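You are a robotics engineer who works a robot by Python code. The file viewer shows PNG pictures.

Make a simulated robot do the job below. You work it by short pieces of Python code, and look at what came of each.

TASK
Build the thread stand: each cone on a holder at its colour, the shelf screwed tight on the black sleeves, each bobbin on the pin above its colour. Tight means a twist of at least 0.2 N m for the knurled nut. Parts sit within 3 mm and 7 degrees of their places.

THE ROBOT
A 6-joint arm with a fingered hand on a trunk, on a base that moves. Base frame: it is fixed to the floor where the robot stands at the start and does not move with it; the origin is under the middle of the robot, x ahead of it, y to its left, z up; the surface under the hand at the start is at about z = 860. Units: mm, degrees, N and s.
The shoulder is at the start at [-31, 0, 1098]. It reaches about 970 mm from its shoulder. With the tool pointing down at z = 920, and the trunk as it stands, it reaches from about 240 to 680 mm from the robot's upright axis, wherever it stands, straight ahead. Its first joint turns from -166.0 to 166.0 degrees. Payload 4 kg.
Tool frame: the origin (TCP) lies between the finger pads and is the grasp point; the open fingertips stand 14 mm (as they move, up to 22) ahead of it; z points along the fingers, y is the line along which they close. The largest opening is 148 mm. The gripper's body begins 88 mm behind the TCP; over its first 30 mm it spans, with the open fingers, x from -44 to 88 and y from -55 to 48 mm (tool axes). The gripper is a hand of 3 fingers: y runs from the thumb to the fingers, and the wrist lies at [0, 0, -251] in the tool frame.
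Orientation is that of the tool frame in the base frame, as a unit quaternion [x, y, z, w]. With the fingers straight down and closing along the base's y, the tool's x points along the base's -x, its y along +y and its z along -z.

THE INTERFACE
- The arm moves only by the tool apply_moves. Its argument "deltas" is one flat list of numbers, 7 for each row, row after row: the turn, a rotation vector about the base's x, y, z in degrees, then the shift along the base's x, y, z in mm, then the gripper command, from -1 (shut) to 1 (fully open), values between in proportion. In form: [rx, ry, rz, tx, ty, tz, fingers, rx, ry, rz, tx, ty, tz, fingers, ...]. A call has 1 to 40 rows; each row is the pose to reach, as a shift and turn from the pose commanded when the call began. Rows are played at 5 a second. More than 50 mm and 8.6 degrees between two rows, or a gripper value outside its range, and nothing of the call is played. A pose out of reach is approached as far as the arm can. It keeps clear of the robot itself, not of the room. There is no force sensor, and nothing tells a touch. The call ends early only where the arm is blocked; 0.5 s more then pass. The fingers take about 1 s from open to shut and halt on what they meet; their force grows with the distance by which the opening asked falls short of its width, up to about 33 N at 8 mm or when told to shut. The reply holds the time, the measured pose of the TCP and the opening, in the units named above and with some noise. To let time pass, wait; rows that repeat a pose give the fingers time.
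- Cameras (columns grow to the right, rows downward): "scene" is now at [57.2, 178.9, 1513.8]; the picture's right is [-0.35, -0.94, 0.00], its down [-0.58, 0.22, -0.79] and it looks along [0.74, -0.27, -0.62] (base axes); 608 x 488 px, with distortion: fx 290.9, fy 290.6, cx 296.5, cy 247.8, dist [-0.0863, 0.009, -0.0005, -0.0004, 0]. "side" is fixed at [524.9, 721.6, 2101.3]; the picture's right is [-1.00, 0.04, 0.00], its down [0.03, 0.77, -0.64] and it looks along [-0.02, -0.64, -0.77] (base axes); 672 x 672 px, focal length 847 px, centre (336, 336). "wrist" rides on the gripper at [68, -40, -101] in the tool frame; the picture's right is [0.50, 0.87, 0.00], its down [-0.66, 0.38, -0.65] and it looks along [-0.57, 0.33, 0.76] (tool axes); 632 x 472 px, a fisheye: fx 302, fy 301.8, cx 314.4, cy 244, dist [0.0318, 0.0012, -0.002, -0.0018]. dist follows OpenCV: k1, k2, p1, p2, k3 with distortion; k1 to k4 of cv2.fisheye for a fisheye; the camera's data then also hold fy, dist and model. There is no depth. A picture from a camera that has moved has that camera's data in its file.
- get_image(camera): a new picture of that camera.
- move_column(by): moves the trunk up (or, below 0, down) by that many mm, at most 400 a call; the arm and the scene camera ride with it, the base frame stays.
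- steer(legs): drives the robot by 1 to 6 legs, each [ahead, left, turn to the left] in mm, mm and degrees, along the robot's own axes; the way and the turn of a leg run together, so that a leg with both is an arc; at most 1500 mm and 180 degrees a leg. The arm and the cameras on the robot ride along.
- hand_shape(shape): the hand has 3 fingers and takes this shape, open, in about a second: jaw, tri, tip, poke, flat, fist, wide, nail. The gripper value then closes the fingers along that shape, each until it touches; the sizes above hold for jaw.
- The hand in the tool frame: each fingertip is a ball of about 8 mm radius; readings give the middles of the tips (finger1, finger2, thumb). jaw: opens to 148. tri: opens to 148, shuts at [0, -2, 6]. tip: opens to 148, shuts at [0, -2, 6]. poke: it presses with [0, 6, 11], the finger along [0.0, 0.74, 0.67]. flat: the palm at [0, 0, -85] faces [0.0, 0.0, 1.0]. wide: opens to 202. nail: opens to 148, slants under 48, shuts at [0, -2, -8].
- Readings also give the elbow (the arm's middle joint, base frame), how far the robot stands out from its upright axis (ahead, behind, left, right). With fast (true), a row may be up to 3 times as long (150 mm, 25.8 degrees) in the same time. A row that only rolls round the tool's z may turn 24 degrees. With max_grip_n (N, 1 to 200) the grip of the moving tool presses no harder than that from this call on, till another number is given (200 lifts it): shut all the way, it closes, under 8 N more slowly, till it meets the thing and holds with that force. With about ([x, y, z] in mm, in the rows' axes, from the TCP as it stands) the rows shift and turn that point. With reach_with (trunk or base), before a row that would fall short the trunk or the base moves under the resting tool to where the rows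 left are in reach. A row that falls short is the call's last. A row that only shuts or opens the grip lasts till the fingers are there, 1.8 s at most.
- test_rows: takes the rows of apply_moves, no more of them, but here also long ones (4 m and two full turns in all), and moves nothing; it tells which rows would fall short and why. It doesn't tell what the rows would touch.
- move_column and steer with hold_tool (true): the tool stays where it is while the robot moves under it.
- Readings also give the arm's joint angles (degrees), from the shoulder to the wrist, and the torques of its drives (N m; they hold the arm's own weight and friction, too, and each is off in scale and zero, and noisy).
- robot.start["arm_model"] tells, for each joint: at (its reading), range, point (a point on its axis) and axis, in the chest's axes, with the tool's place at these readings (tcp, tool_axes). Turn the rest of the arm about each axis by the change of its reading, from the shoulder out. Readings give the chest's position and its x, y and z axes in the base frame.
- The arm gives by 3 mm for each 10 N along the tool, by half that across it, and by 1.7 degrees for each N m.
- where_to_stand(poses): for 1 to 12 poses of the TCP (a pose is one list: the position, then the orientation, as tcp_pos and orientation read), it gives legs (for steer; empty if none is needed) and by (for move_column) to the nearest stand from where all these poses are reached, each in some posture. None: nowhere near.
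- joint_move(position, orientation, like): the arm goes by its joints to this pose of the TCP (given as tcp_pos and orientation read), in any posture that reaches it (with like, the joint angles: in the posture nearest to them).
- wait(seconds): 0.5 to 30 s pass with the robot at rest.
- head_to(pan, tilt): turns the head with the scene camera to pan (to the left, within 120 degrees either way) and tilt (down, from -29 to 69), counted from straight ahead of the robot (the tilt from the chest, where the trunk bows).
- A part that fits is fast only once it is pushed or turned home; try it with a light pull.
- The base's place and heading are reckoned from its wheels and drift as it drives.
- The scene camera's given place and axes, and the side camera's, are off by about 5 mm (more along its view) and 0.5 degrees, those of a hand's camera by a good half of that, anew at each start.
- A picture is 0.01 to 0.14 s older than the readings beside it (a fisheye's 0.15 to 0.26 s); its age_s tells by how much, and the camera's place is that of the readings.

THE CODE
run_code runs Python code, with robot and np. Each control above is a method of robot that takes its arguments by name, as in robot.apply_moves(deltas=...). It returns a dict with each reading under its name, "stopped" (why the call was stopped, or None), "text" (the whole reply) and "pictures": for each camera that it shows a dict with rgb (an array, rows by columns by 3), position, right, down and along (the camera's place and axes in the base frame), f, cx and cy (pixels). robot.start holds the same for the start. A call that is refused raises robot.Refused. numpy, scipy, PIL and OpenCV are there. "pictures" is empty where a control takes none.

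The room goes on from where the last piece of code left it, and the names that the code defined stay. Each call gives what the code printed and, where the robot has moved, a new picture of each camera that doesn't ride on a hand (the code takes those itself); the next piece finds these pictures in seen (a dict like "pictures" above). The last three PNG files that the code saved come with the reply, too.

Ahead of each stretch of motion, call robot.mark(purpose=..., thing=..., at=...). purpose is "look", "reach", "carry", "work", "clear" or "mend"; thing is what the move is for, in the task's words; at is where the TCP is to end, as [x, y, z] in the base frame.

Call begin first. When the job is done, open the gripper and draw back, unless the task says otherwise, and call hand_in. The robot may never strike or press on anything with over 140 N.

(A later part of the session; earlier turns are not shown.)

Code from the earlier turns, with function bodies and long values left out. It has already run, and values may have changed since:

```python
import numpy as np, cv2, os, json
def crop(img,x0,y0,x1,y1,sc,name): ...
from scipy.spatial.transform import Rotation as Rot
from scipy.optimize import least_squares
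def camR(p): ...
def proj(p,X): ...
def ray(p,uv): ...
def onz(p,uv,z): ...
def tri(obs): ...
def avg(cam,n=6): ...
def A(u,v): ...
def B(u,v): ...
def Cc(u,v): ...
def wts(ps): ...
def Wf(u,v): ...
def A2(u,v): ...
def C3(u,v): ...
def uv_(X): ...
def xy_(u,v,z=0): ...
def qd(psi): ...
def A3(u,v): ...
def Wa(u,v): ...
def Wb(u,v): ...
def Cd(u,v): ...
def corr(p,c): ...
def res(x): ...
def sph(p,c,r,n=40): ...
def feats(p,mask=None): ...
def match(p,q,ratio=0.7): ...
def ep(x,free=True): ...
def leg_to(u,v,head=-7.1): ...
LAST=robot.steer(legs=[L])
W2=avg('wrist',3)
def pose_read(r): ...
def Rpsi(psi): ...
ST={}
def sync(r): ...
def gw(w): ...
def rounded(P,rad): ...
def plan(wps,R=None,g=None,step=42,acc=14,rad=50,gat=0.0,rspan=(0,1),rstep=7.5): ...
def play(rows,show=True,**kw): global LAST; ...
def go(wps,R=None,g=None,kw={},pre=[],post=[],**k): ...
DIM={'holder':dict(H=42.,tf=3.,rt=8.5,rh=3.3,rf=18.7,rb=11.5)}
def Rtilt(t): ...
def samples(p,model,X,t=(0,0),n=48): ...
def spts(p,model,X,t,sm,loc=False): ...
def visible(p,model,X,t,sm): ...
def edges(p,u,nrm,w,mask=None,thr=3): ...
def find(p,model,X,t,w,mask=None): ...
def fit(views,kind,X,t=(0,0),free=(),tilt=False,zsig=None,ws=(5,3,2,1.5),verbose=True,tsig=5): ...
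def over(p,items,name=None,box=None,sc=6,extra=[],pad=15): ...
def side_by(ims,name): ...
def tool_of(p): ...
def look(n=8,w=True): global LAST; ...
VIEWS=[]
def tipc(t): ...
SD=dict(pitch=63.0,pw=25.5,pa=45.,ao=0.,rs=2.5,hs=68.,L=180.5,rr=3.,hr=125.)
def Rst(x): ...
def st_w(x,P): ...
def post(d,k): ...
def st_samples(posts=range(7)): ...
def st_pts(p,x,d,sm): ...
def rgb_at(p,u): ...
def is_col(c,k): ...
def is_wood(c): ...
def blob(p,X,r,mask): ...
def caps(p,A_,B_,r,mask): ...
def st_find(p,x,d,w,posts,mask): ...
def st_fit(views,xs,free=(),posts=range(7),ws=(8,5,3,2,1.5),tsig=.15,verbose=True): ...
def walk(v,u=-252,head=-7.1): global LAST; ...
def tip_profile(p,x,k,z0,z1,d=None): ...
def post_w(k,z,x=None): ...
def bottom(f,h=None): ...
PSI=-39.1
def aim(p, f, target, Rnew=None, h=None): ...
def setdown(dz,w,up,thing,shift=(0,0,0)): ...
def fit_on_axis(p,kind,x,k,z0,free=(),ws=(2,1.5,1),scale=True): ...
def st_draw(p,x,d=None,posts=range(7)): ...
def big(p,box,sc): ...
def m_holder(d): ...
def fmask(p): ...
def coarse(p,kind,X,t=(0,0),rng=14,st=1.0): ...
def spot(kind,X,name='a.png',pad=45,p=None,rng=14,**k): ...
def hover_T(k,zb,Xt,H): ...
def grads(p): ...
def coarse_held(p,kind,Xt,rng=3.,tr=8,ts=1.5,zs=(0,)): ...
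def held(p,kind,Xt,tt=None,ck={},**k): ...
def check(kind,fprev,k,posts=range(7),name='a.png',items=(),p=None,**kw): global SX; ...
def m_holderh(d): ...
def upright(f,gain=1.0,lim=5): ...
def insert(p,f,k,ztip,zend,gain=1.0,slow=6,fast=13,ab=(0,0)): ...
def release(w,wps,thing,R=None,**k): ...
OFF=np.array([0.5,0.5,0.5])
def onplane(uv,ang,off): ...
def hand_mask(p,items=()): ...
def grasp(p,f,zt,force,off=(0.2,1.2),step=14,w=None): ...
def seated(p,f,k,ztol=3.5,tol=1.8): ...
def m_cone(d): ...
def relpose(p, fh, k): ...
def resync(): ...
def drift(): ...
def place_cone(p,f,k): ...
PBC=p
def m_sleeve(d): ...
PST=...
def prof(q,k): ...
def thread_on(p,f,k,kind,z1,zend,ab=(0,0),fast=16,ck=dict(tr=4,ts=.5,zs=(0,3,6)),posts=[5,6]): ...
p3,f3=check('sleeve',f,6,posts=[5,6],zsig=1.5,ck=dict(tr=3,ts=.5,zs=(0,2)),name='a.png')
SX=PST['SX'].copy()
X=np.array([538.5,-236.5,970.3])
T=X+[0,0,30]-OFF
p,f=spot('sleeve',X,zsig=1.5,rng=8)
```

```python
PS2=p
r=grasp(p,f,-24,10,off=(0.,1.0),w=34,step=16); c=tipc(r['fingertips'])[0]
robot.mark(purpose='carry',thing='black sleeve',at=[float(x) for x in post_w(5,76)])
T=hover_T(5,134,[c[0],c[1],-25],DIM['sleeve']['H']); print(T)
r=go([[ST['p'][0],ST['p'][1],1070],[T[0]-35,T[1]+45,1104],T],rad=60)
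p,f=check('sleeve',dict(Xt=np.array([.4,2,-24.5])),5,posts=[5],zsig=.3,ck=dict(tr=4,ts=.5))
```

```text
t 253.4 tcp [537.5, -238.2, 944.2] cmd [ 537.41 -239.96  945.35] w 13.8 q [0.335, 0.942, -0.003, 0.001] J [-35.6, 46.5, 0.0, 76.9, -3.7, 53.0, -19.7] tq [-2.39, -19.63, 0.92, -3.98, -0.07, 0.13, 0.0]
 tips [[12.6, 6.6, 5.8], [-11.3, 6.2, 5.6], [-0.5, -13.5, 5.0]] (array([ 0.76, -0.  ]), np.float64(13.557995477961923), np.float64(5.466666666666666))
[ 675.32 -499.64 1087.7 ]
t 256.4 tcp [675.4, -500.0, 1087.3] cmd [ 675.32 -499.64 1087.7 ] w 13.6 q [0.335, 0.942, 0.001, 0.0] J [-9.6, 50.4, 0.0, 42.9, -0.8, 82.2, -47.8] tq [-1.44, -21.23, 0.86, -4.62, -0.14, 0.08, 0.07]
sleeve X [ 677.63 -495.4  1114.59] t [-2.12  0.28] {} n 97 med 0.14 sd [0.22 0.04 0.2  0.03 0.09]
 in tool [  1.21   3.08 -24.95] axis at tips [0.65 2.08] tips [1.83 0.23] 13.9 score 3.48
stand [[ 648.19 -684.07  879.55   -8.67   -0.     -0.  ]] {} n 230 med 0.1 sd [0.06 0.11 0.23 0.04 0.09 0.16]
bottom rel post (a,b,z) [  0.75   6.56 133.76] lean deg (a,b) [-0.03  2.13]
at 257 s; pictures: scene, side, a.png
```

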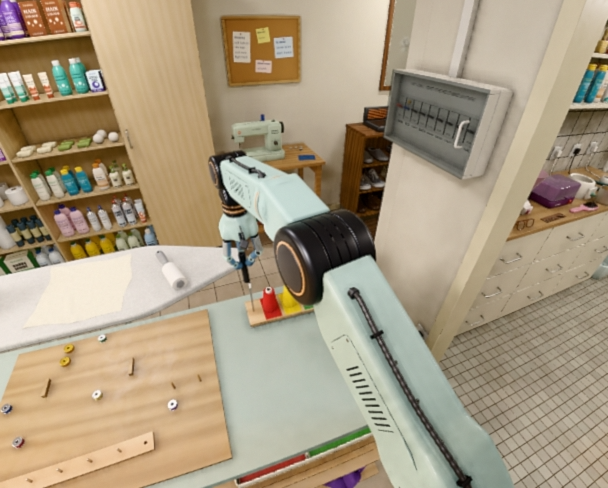

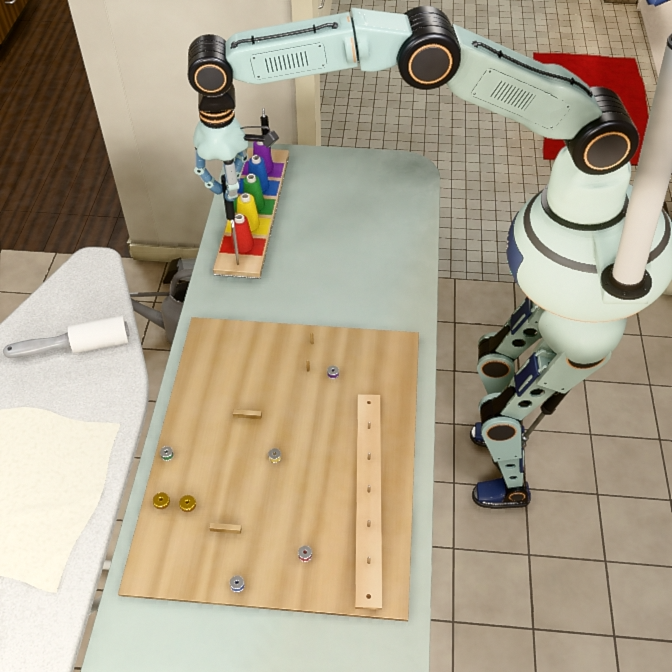

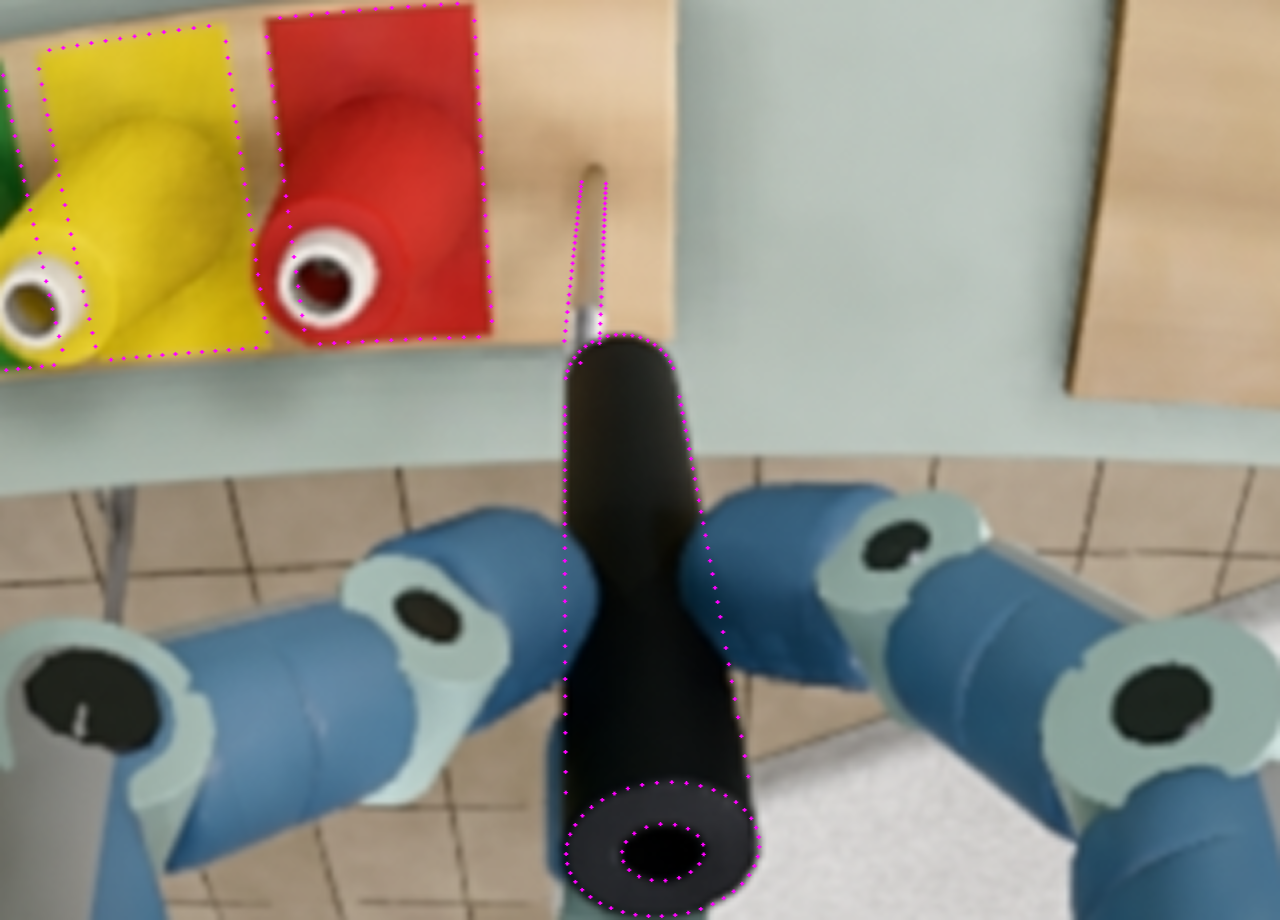

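```python
Rn=upright(f,1.0)
r=go([aim(p,f,post_w(5,130.5),Rn)],Rn,step=5,acc=4)
p,f=check('sleeve',dict(Xt=np.array([.4,2,-24.7])),5,posts=[5],zsig=.3,ck=dict(tr=3,ts=.5))
```

```text
t 257.9 tcp [674.3, -507.7, 1082.3] cmd [ 673.22 -508.83 1084.41] w 13.6 q [0.336, 0.942, 0.016, -0.004] J [-8.1, 49.3, 0.0, 45.5, 1.3, 80.4, -49.6] tq [-1.21, -20.71, 0.98, -4.84, 0.04, 0.11, -0.01]
sleeve X [ 675.57 -503.35 1108.06] t [-0.1   0.24] {} n 94 med 0.12 sd [0.22 0.04 0.21 0.04 0.09]
 in tool [  0.94   3.12 -24.95] axis at tips [0.47 2.12] tips [1.9  0.26] 14.0 score 3.39
stand [[ 648.28 -681.45  877.01   -8.67   -0.08    0.11]] {} n 220 med 0.09 sd [0.06 0.1  0.21 0.04 0.09 0.16]
bottom rel post (a,b,z) [ -0.48  -0.9  129.99] lean deg (a,b) [0.12 0.04]
at 258 s; pictures: scene, side, a.png
```

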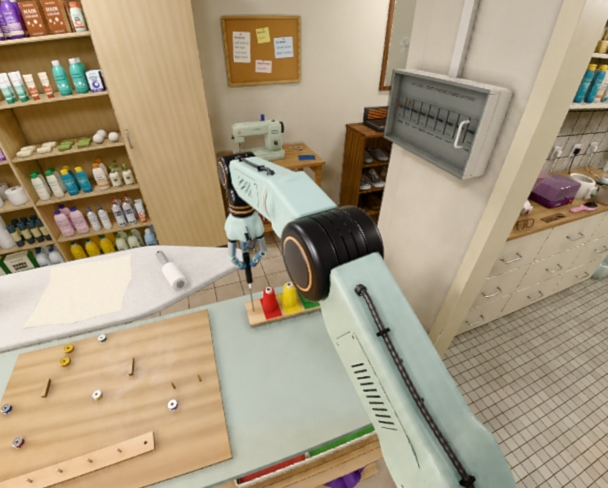

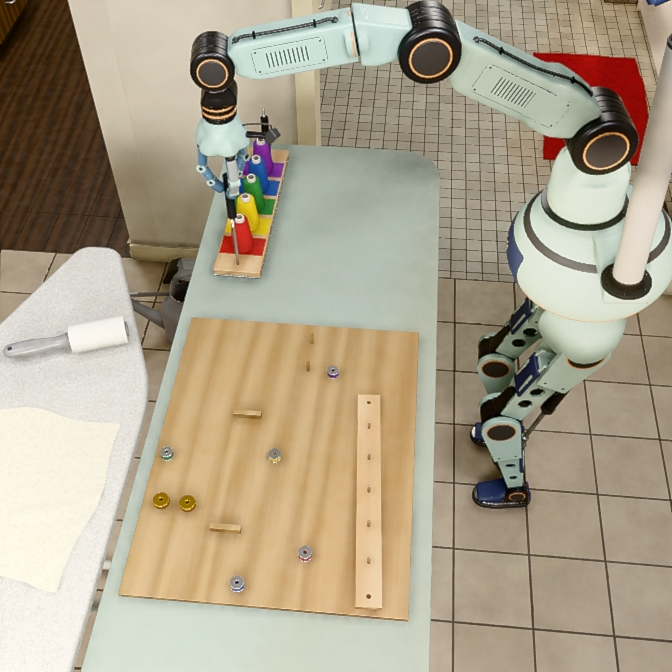

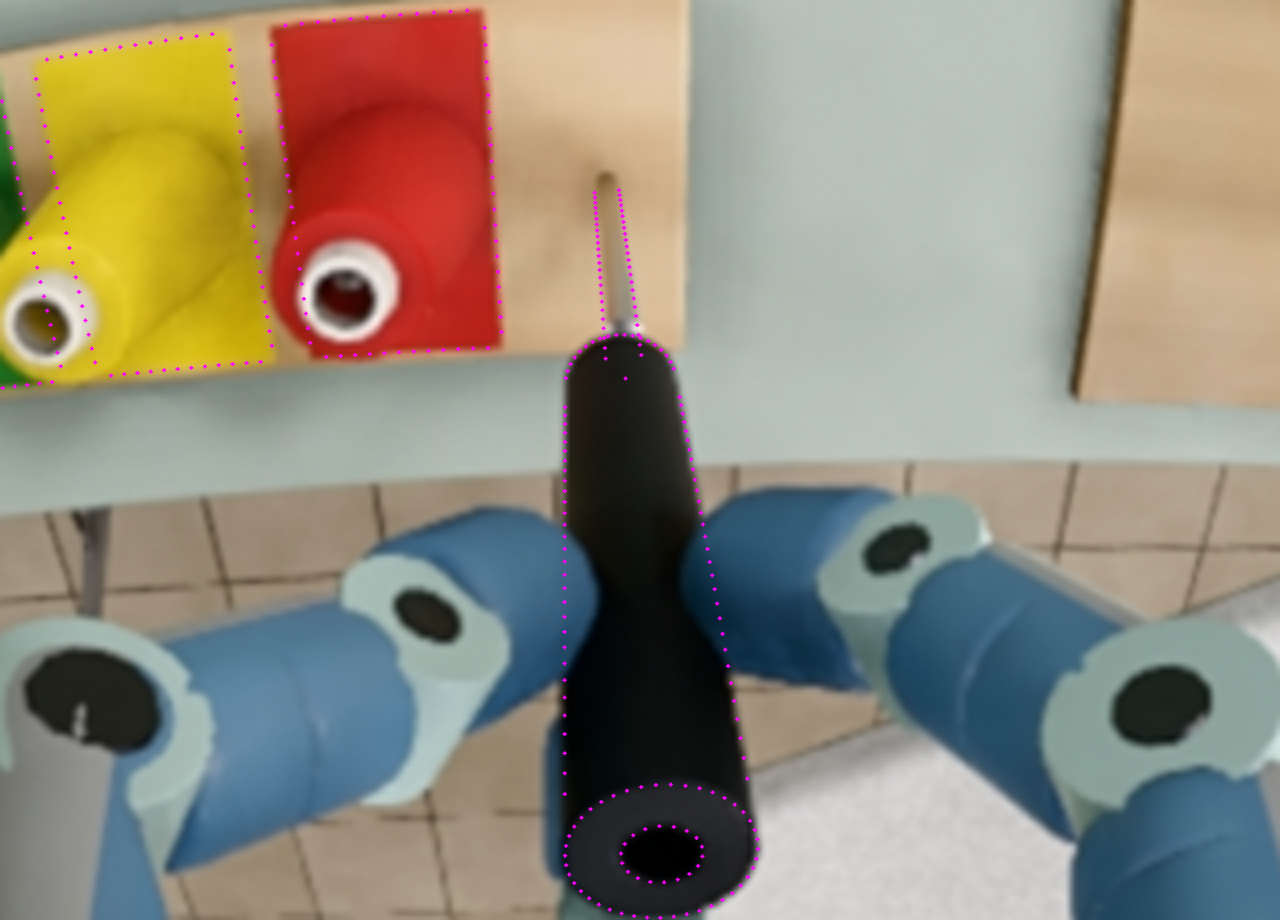

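```python
p2,f2,e=thread_on(p,f,5,'sleeve',110,2,ab=(-.4,0),posts=[5])
slip=f2['Xt'][2]-f['Xt'][2]
if slip>-3.5 and np.hypot(*e[:2])<2:
    r=go([ST['p']+Rst(SX)@np.array([0,0,-(e[2]-1.0)])],step=22,acc=6)
    p3,f3=check('sleeve',f,5,posts=[5],zsig=1.5,ck=dict(tr=3,ts=.5,zs=(0,2)),name='b.png'); print(relpose(p3,(p,f),5),LAST['joint torques'])
```

```text
t 260.3 tcp [672.8, -507.2, 1063.4] cmd [ 673.39 -507.98 1064.42] w 12.5 q [0.336, 0.942, 0.016, -0.004] J [-8.1, 49.6, 0.0, 48.3, 1.3, 77.4, -49.6] tq [-1.71, -20.71, 0.95, -4.84, -0.05, 0.18, 0.03]
sleeve X [ 673.65 -505.09 1090.63] t [ 1.4  -0.69] {} n 94 med 0.15 sd [0.35 0.04 0.31 0.04 0.14]
 in tool [  1.36   1.42 -26.4 ] axis at tips [0.95 1.38] tips [1.01 0.8 ] 14.4 score 3.39
stand [[ 648.43 -682.22  878.38   -8.53   -0.04    0.02]] {} n 207 med 0.1 sd [0.06 0.09 0.2  0.04 0.09 0.16]
bottom rel post (a,b,z) [ -0.53   0.85 111.06] lean deg (a,b) [-0.49 -1.53]
as held before [ -0.7   -0.73 109.62]
t 262.7 tcp [673.2, -508.0, 955.3] cmd [ 673.35 -508.05  955.8 ] w 13.8 q [0.336, 0.942, 0.016, -0.004] J [-8.0, 55.4, 0.0, 55.1, 1.4, 64.8, -50.0] tq [-0.97, -19.4, 0.85, -3.74, -0.07, 0.08, 0.01]
sleeve X [ 673.84 -504.89  981.51] t [-0.07  0.1 ] {} n 86 med 0.1 sd [0.41 0.04 0.36 0.04 0.17]
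 in tool [  1.41   2.63 -26.15] axis at tips [0.9  1.66] tips [0.72 0.32] 13.9 score 3.06
stand [[ 647.3  -683.49  879.94   -8.63   -0.06   -0.07]] {} n 102 med 0.08 sd [0.06 0.11 0.2  0.04 0.11 0.25]
bottom rel post (a,b,z) [-0.71 -0.21  0.38] lean deg (a,b) [0.17 0.03]
[-0.21 -0.13 -0.81] [-0.67, -19.9, 0.92, -4.11, -0.14, 0.24, -0.01]
at 263 s; pictures: scene, side, a.png, b.png
```

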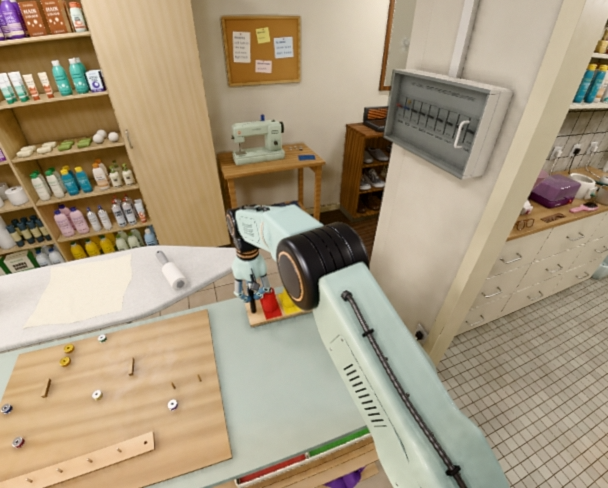

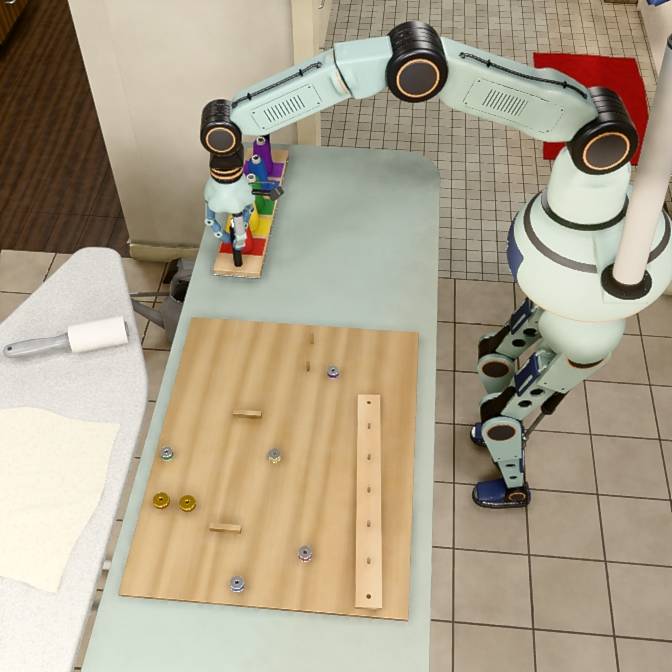

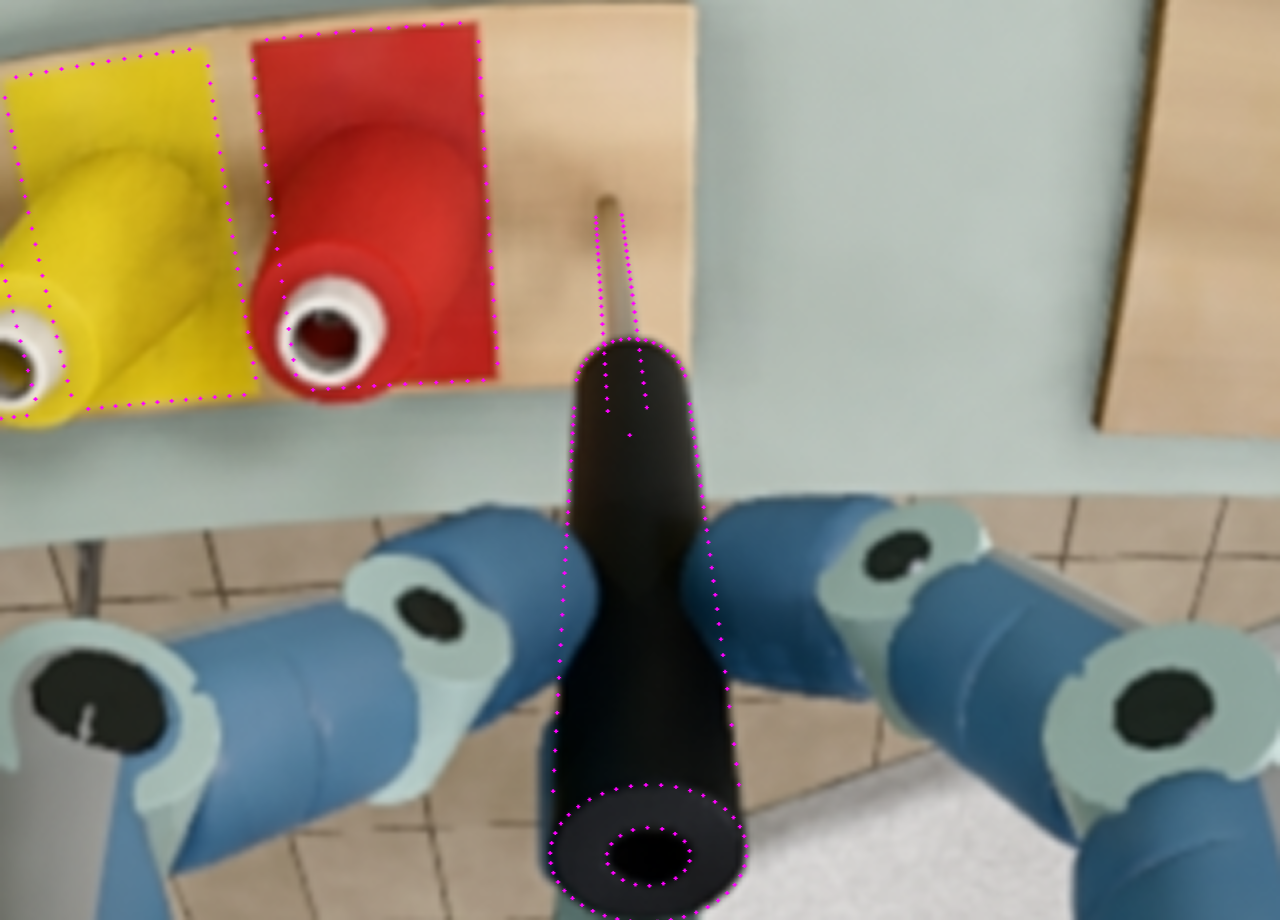

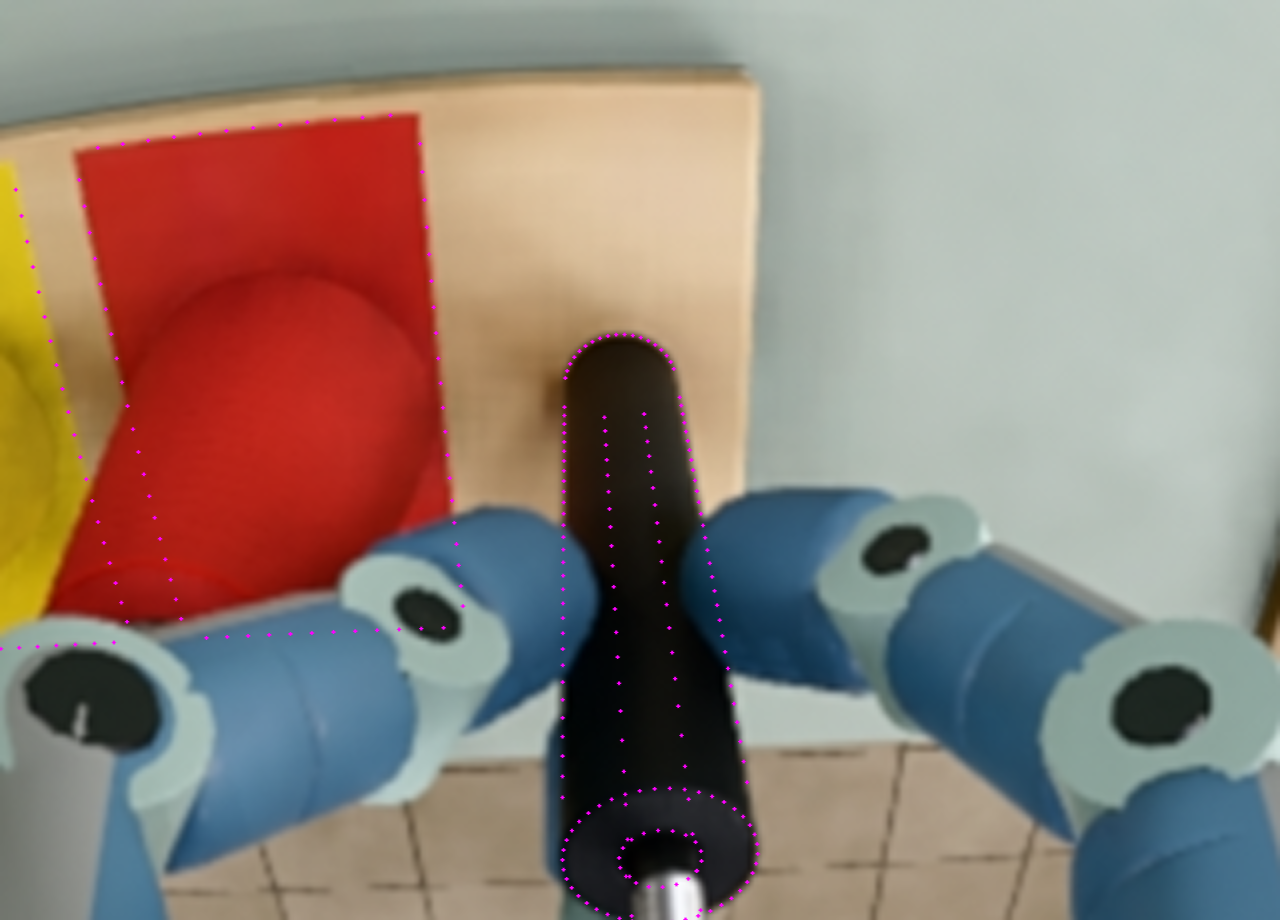

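```python
r=release(34,[ST['p']+[0,0,82]],'black sleeve',R=Rpsi(PSI),rspan=(.5,1))
PA=look(); PA['smask']=hand_mask(PA)
rowsA=[];rb_=[]
for q in VIEWS[27:]:
    if 'smask' in q:
        X,d,F=st_fit([q],[np.r_[648,-680,879.5,-8.6,0,0]],posts=[],verbose=False,tsig=.15); q['SX']=X[0]
        v=X[0][:3]-q['position']
        for i in range(3):
            a=np.zeros(4); a[i]=1; a[3]=-v[i]; rowsA.append(a); rb_.append(q['position'][i])
sol=np.linalg.lstsq(np.array(rowsA),np.array(rb_),rcond=None)[0]; print('stand origin, scale',sol.round(4),np.std(np.array(rowsA)@sol-rb_))
rowsA=[];rb_=[]
for q in VIEWS[2:11]:
    if 'smask' in q and q is not VIEWS[5]:
        v=q['SX'][:3]-q['position']
        for i in range(3):
            a=np.zeros(4); a[i]=1; a[3]=-v[i]; rowsA.append(a); rb_.append(q['position'][i])
sol2=np.linalg.lstsq(np.array(rowsA),np.array(rb_),rcond=None)[0]; print('stand origin, scale',sol2.round(4),np.std(np.array(rowsA)@sol2-rb_))
crop(PBC['rgb'],332,60,632,300,4,'a.png'); crop(VIEWS[7]['rgb'],132,0,632,200,2,'b.png'); crop(W2['rgb'],420,210,520,290,8,'c.png')
```

```text
t 265.7 tcp [671.9, -507.5, 1036.9] cmd [ 673.35 -508.05 1037.8 ] w 34.3 q [0.335, 0.942, 0.001, -0.002] J [-8.8, 50.9, 0.0, 50.2, -0.5, 74.6, -48.5] tq [-0.59, -20.09, 1.0, -4.8, -0.06, 0.16, -0.01]
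stand origin, scale [ 646.56 -679.9   883.15    0.98] 0.8098262015251126
stand origin, scale [ 652.57 -676.28  883.49    0.98] 0.8328922214577065
at 266 s; pictures: scene, side, a.png, b.png, c.png
```

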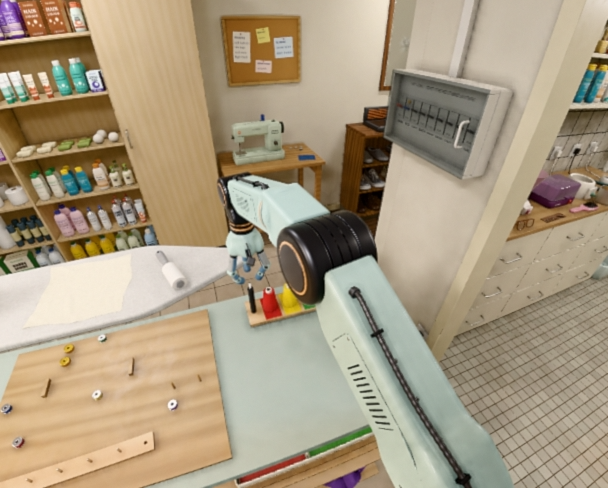

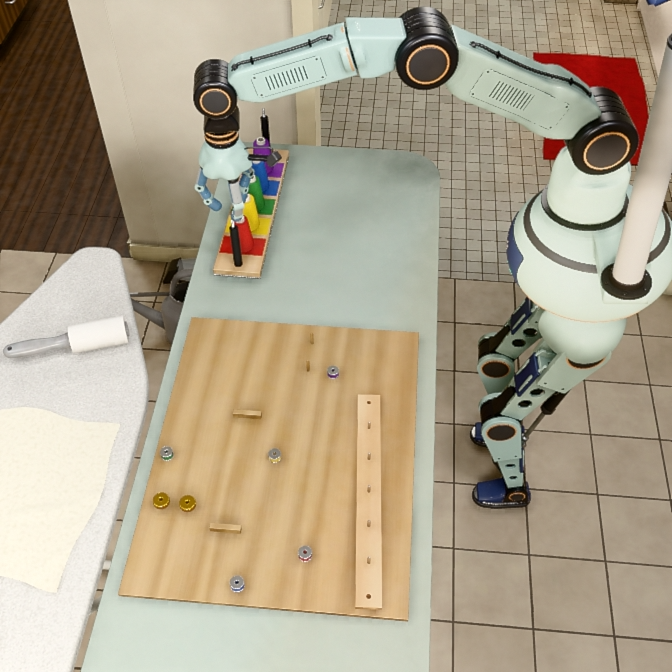

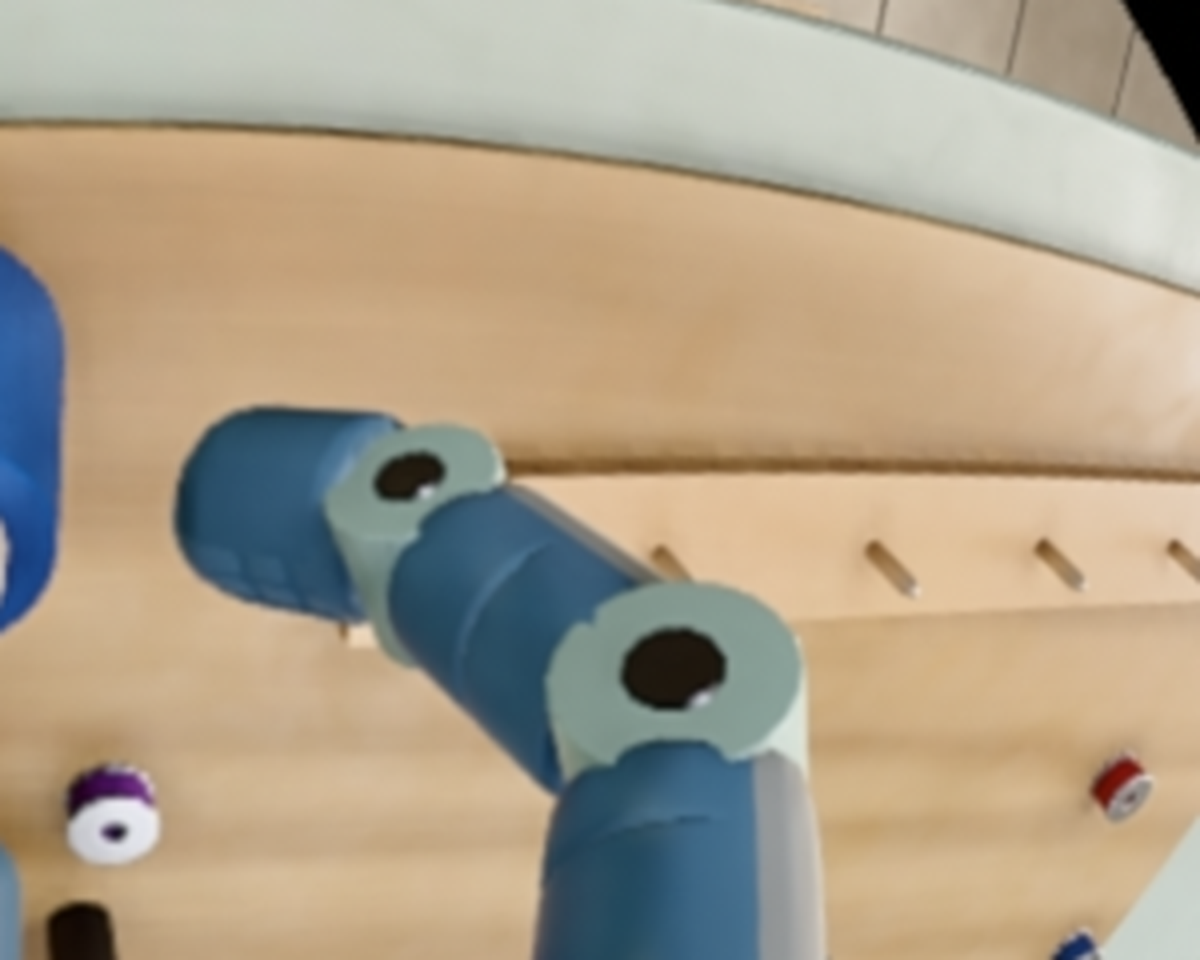

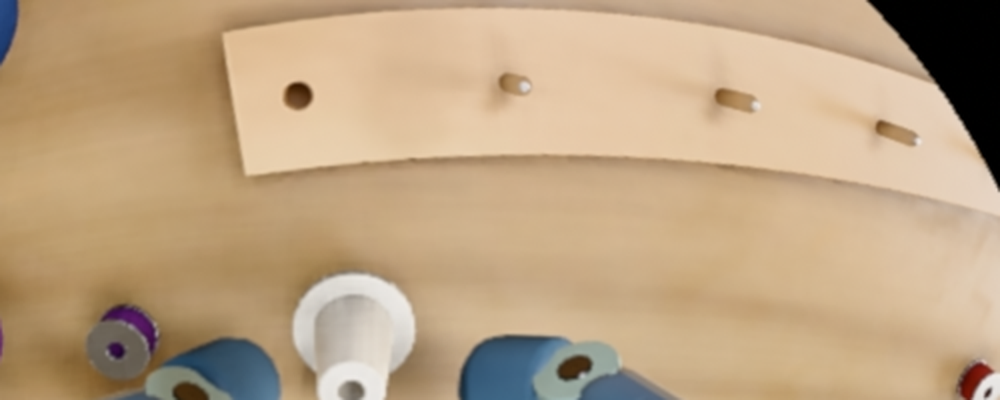

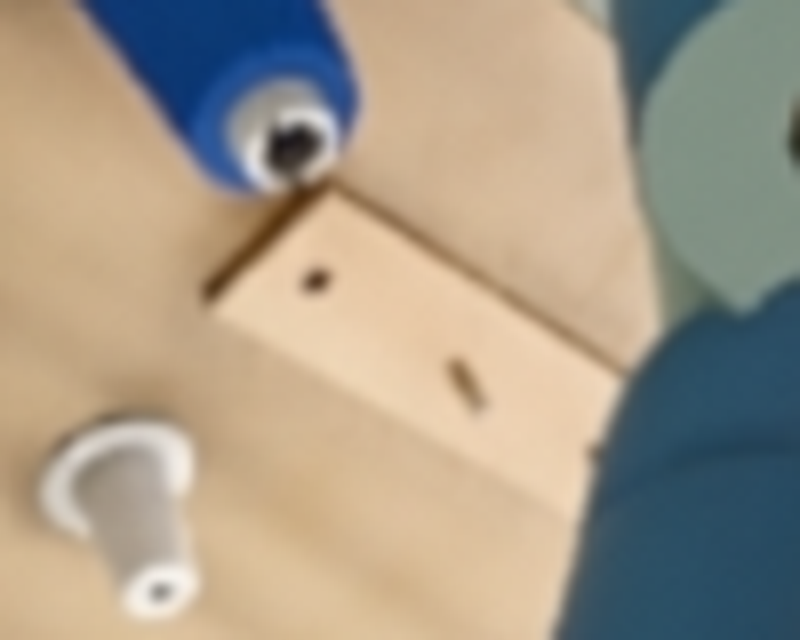

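```python
print(sol[3],sol2[3]); ksc=62/63
for k in SD: SD[k]*=ksc
SD['rr']=2.8; print(SD)
SREF=np.array([652.8,-676.3,883.2]); SX=np.r_[sol[:3],-8.6,0,0]
X,d,F=st_fit([PA],[SX],posts=[],tsig=.15); SX=X[0].copy()
HD=dict(hl=195.,hw=19.5,th=8.,L=SD['L'],rh=3.9,pitch=62.,rp=2.4,hp=16.)
def sh_samples():
    o=[]
    for sg in (-1,1):
        o+=[(0,0,sg,f) for f in np.linspace(-.98,.98,90)]+[(1,0,sg,f) for f in np.linspace(-.8,.8,10)]
        o+=[(2,0,sg,f) for f in np.linspace(-.98,.98,60)]+[(3,0,sg,f) for f in np.linspace(-.8,.8,8)]
        o+=[(4,0,sg,f) for f in np.arange(18)*np.pi/9]
        for k in range(5): o+=[(5,k,sg,f) for f in np.linspace(.15,.8,6)]
    return np.array(o)
def sh_pts(p,x,d,sm):
    R=Rst(x); c=R.T@(np.array(p['position'])-x[:3]); ty,k,sg,f=sm.T; P=np.zeros((len(sm),3)); T=np.zeros((len(sm),3)); vis=np.ones(len(sm),bool)
    m=(ty==0)|(ty==2); P[m,0]=sg[m]*d['hw']; P[m,1]=f[m]*d['hl']; T[m,1]=1
    m=(ty==1)|(ty==3); P[m,0]=f[m]*d['hw']; P[m,1]=sg[m]*d['hl']; T[m,0]=1
    m=(ty==2)|(ty==3); P[m,2]=-d['th']
    dist=np.linalg.norm(P-c,axis=1)
    m=ty==2; vis[m]=(sg[m]*c[0]-d['hw'])/dist[m]*d['th']/dist[m]*p['f']>2.5
    m=ty==3; vis[m]=(sg[m]*c[1]-d['hl'])/dist[m]*d['th']/dist[m]*p['f']>2.5
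    m=ty==4; P[m]=np.c_[d['rh']*np.cos(f[m]),sg[m]*d['L']+d['rh']*np.sin(f[m]),0*f[m]]; T[m]=np.c_[-np.sin(f[m]),np.cos(f[m]),0*f[m]]
    m=ty==5; b=(k[m]-2)*d['pitch']; a=np.arctan2(c[1]-b,c[0])+sg[m]*np.arccos(np.clip(d['rp']/np.hypot(c[0],c[1]-b),0,1))
    P[m]=np.c_[d['rp']*np.cos(a),b+d['rp']*np.sin(a),f[m]*d['hp']]; T[m,2]=1
    return P@R.T+x[:3],T@R.T,vis
def sh_find(p,x,d,w,mask,types):
    sm=sh_samples(); sm=sm[np.isin(sm[:,0],types)]; P,T,vis=sh_pts(p,x,d,sm); sm,P,T=sm[vis],P[vis],T[vis]; u=proj(p,P); tg=proj(p,P+T*.1)-u
    nrm=np.c_[-tg[:,1],tg[:,0]]; nrm/=np.linalg.norm(nrm,axis=1)[:,None]
    m,ok,b=edges(p,u,nrm,w,mask); ok&=(sm[:,0]<4)|(w<=3)
    return sm[ok],m[ok],nrm[ok],(np.clip(b/15,.3,1)*np.where(sm[:,0]>=4,1.5,1))[ok]
def sh_fit(views,xs,free=(),shared=False,ws=(6,4,3,2,1.5),tsig=.2,zsig=1e3,types=(0,1,2,3,4,5),verbose=True,mk='smask'):
    nv=len(xs); d0=dict(HD); z=np.r_[np.concatenate(xs),[d0[k] for k in free]].astype(float); z0=z.copy()
    def unp(z):
        d=dict(d0); d.update(zip(free,z[6*nv:])); X=z[:6*nv].reshape(nv,6); return (np.repeat(X,len(views),0) if shared else X),d
    for w in ws:
        X,d=unp(z); F=[sh_find(p,x,d,w,p.get(mk),types) for p,x in zip(views,X)]
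        def rs(z):
            X,d=unp(z); return np.concatenate([np.sum((proj(p,sh_pts(p,x,d,f[0])[0])-f[1])*f[2],1)*f[3] for p,x,f in zip(views,X,F)])
        def full(z):
            e=rs(z); c=max(.3,w/4); e=np.sign(e)*c*np.sqrt(np.log1p((e/c)**2)); D=(z-z0)[:6*nv].reshape(nv,6)
            return np.r_[e/.4,(D[:,4:]/tsig).ravel(),D[:,2]/zsig,(z[6*nv:]-[d0[k] for k in free])/2]
        so=least_squares(full,z); z=so.x
    X,d=unp(z); e=rs(z); sd=np.sqrt(np.diag(np.linalg.inv(so.jac.T@so.jac)))
    if verbose: print('shelf',X[:nv],{k:round(float(d[k]),2) for k in free},'n',len(e),'med',round(float(np.median(np.abs(e))),2),'sd',sd[:6])
    return X,d,F
def sh_draw(p,x,d=None):
    d=d or HD; P,T,vis=sh_pts(p,x,d,sh_samples()); return np.r_[P[vis],st_w(x,[[0,(k-2)*d['pitch'],d['hp']] for k in range(5)])]
V7=VIEWS[7]; V7['smask']=hand_mask(V7); PBC['smask']=hand_mask(PBC)
h1_=onz(V7,(132+298/2,96/2),878); pin=onz(V7,(132+882/2,127/2),878); print(h1_,pin,np.linalg.norm(pin-h1_))
e=(pin-h1_)/np.linalg.norm(pin-h1_); x0=np.r_[h1_+e*HD['L'],np.degrees(np.arctan2(-e[0],e[1])),0,0]
X,d,F=sh_fit([V7],[x0],free=('hl','hw','rh','rp'),ws=(3,2,1.5)); HD.update(d); X7=X[0]
X,d,F=sh_fit([PBC],[X7+[-5,-4,0,0,0,0]],free=('th',),ws=(5,3,2,1.5)); XB=X[0]; print(d)
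over(V7,[],'a.png',box=(200,0,632,130),sc=3,extra=sh_draw(V7,X7)); over(PBC,[],'b.png',box=(400,140,632,250),sc=5,extra=sh_draw(PBC,XB,d));
```

```text
0.9836322872134815 0.9835939606225566
{'pitch': 62.0, 'pw': np.float64(25.705737345315892), 'pa': np.float64(44.529312716940105), 'ao': 0.0, 'rs': 2.952380952380952, 'hs': 68.88888888888889, 'L': np.float64(177.75060467468043), 'rr': 2.8, 'hr': 124.0}
stand [[ 646.32 -681.23  883.55   -8.64   -0.1     0.01]] {} n 163 med 0.08 sd [0.05 0.1  0.18 0.03 0.08 0.12]
[ 439.68 -150.57  878.  ] [450.86  28.48 878.  ] 179.39609291851306
shelf [[450.77  26.62 877.8   -3.66  -0.13  -0.02]] {'hl': 194.77, 'hw': 19.83, 'rh': 3.65, 'rp': 2.54} n 168 med 0.09 sd [0.04 0.08 0.69 0.02 0.13 0.18]
shelf [[438.67 -31.51 879.58  -3.62   0.02   0.05]] {'th': 6.97} n 112 med 0.1 sd [0.53 0.77 0.75 0.12 0.18 0.2 ]
{'hl': np.float64(194.76993248568067), 'hw': np.float64(19.83202752418297), 'th': np.float64(6.972130243643047), 'L': np.float64(177.75060467468043), 'rh': np.float64(3.6519100956307287), 'pitch': 62.0, 'rp': np.float64(2.5409415449945185), 'hp': 16.0}
at 266 s; pictures: a.png, b.png
```

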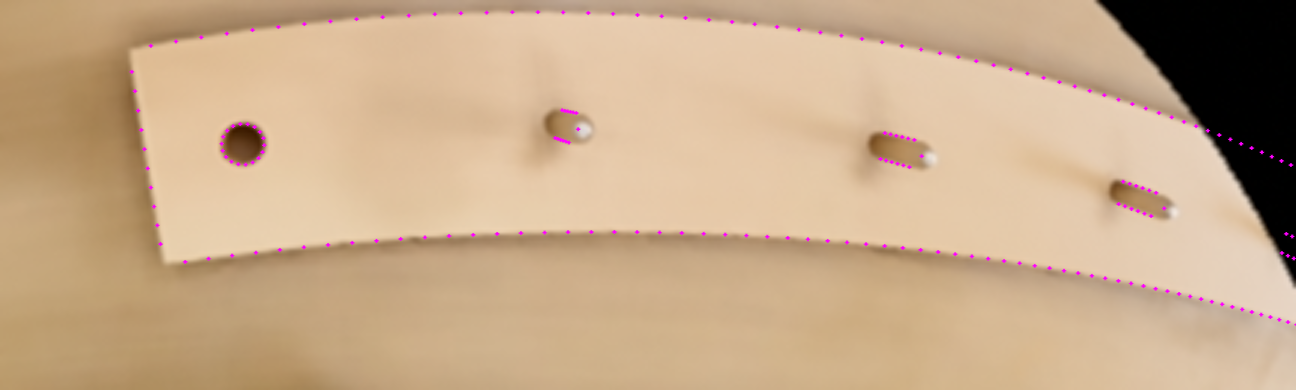

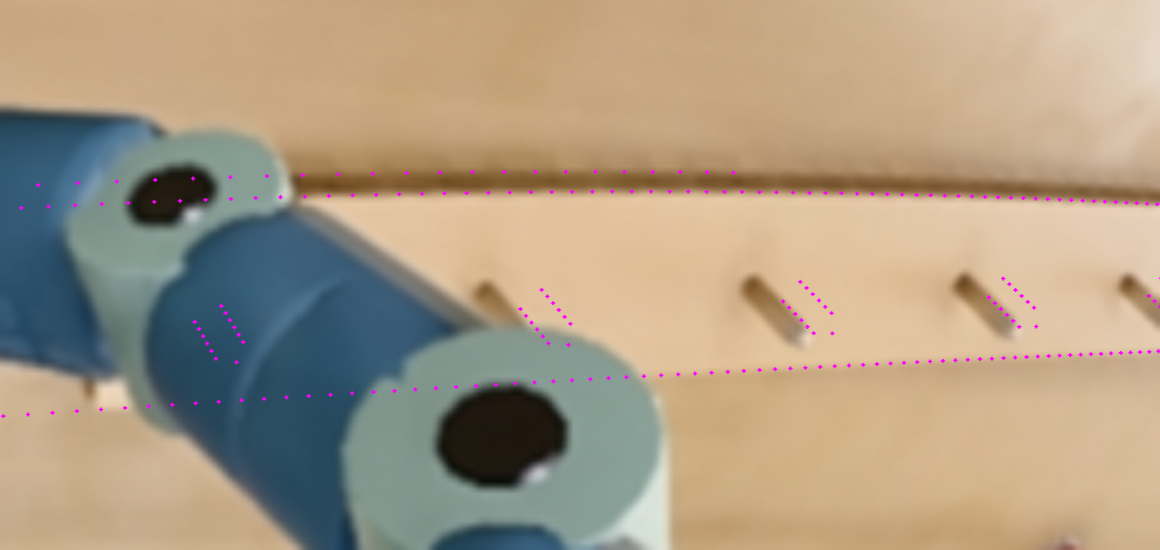

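```python
HD.update(th=7.2,hp=18.5)
def walk2(v,gap=658):
    du,dv=uv_(SX[:3])-uv_(SREF); r=walk(v+dv,uv_(SREF)[0]-gap+du); resync(); return r
SHX=X7.copy(); SHX[:3]+=np.array([646.56-652.57,-679.9+676.28,0])
robot.mark(purpose='reach',thing='shelf',at=[float(SHX[0]+9),float(SHX[1]),883.])
r=walk2(-470,659)
PSH=-90+SHX[3]
T=SHX[:3]+Rst(SHX)@np.array([9.2,0,55])-OFF
r=go([[T[0]+5,T[1]-40,1030],T],Rpsi(PSH),g=gw(88),gat=.25,rad=70,rspan=(.15,.9))
p=look(); p['smask']=hand_mask(p)
X,d,F=sh_fit([p],[SHX],ws=(10,6,4,3,2,1.5)); over(p,[],'a.png',box=(0,0,632,472),sc=2,extra=sh_draw(p,X[0]));
```

```text
leg [-9.5, 93.9, -0.4] t 268.1 base [  10.  -434.8   -7. ] [-263.8  -471.02] stopped None
tcp [673.5, -415.5, 1035.8] cmd [ 673.08 -412.12 1037.8 ]
t 271.7 tcp [454.1, 20.5, 932.8] cmd [453.42  22.04 932.3 ] w 88.3 q [0.73, 0.684, -0.002, 0.001] J [-52.6, 53.4, 0.0, 66.8, -4.5, 57.2, 51.6] tq [-2.96, -20.99, 0.9, -4.3, 0.0, 0.04, -0.02]
shelf [[443.27  24.16 879.24  -3.72   0.01  -0.  ]] {} n 205 med 0.09 sd [0.03 0.04 0.18 0.02 0.06 0.16]
at 272 s; pictures: scene, side, a.png
```

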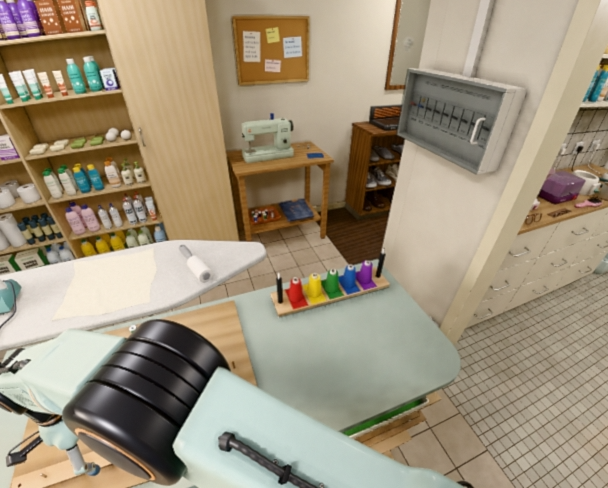

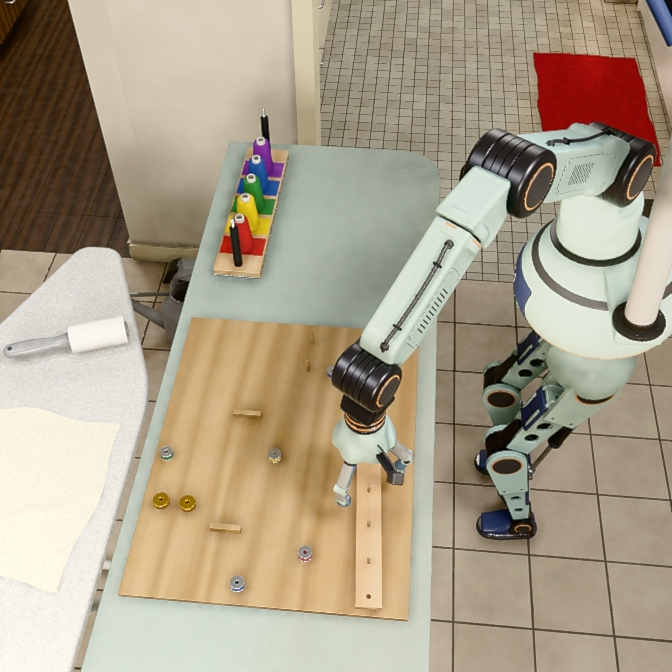

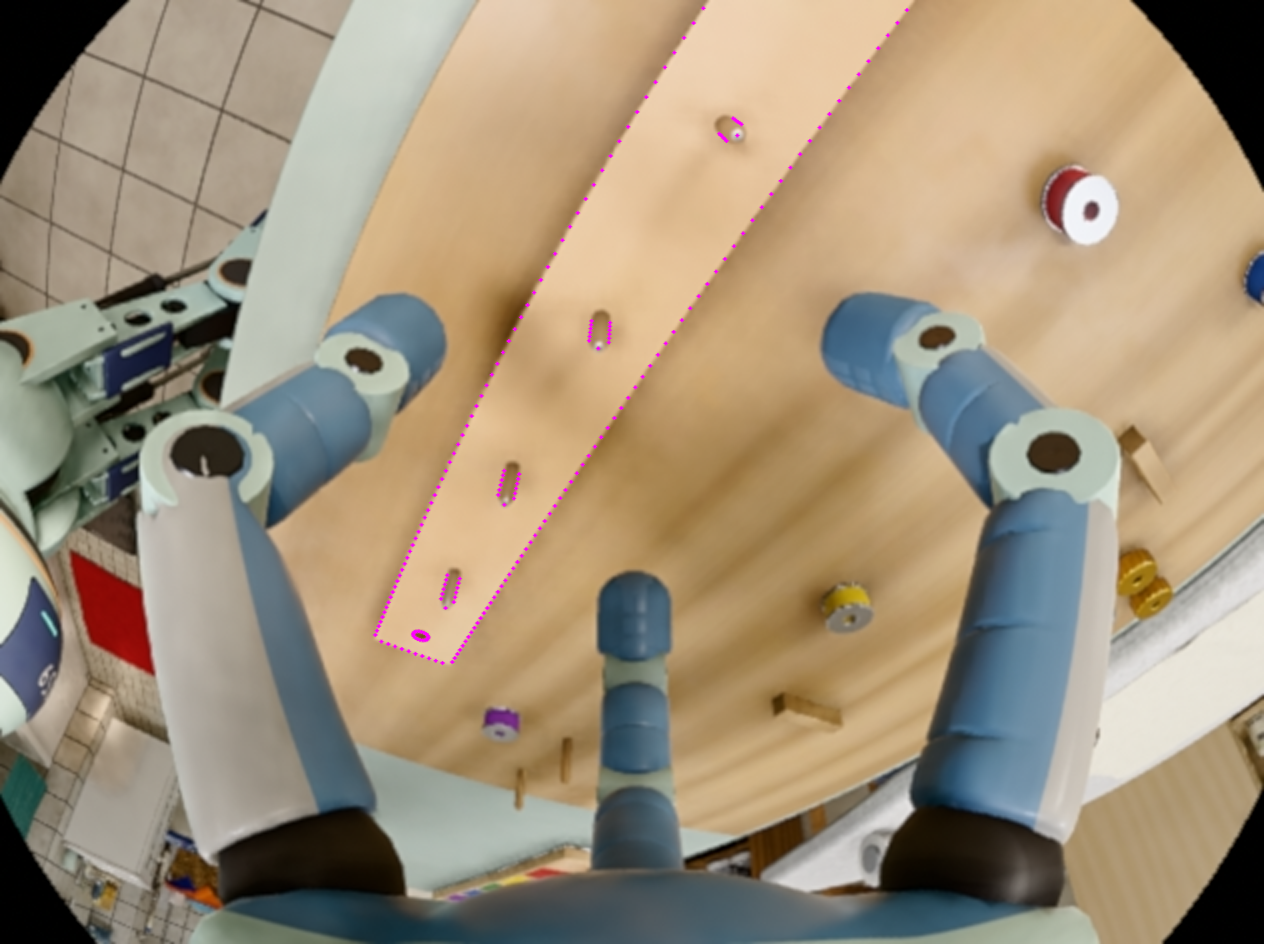

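```python
SHX=X[0].copy(); PSHV=p
print(p['T']-ST['p'], p['Rt'].apply([0,0,1]))
Rn=Rot.from_euler('z',SHX[3]+90*0-(p['Rt']*Rpsi(0).inv()).as_rotvec(degrees=True)[2]-90,degrees=True)*ST['R']
T=ST['p']+(SHX[:3]+Rst(SHX)@np.array([9.2,0,5.0])-p['T'])
r=go([T+[0,0,25],T],Rn,g=gw(80),rad=8,step=12,acc=4)
p=look(); p['smask']=hand_mask(p); print(LAST['joint torques'],LAST['fingertips'],LAST['tcp_pos'])
X,d,F=sh_fit([p],[SHX],ws=(5,3,2,1.5)); print('shelf in tool',p['Rt'].inv().apply(X[0][:3]-p['T'])); over(p,[],'a.png',box=(100,60,530,400),sc=3,extra=sh_draw(p,X[0]));
```

```text
[ 0.96 -0.86  1.4 ] [ 0. -0. -1.]
t 274.0 tcp [451.1, 22.9, 884.4] cmd [451.5   24.42 882.84] w 80.1 q [0.729, 0.685, -0.001, 0.001] J [-52.6, 57.8, 0.0, 66.6, -4.7, 53.0, 52.0] tq [-3.02, -20.76, 1.01, -3.98, -0.07, 0.04, 0.0]
[-2.83, -20.92, 0.81, -4.13, -0.03, 0.09, 0.0] [[41.4, 24.2, 6.0], [-41.1, 24.1, 5.3], [-0.3, -48.0, 5.6]] [451.1, 23.0, 884.6]
shelf [[443.24  24.64 878.79  -3.69   0.08   0.07]] {} n 158 med 0.08 sd [0.03 0.04 0.14 0.02 0.06 0.18]
shelf in tool [ 0.06 -8.61  6.88]
at 275 s; pictures: scene, side, a.png
```

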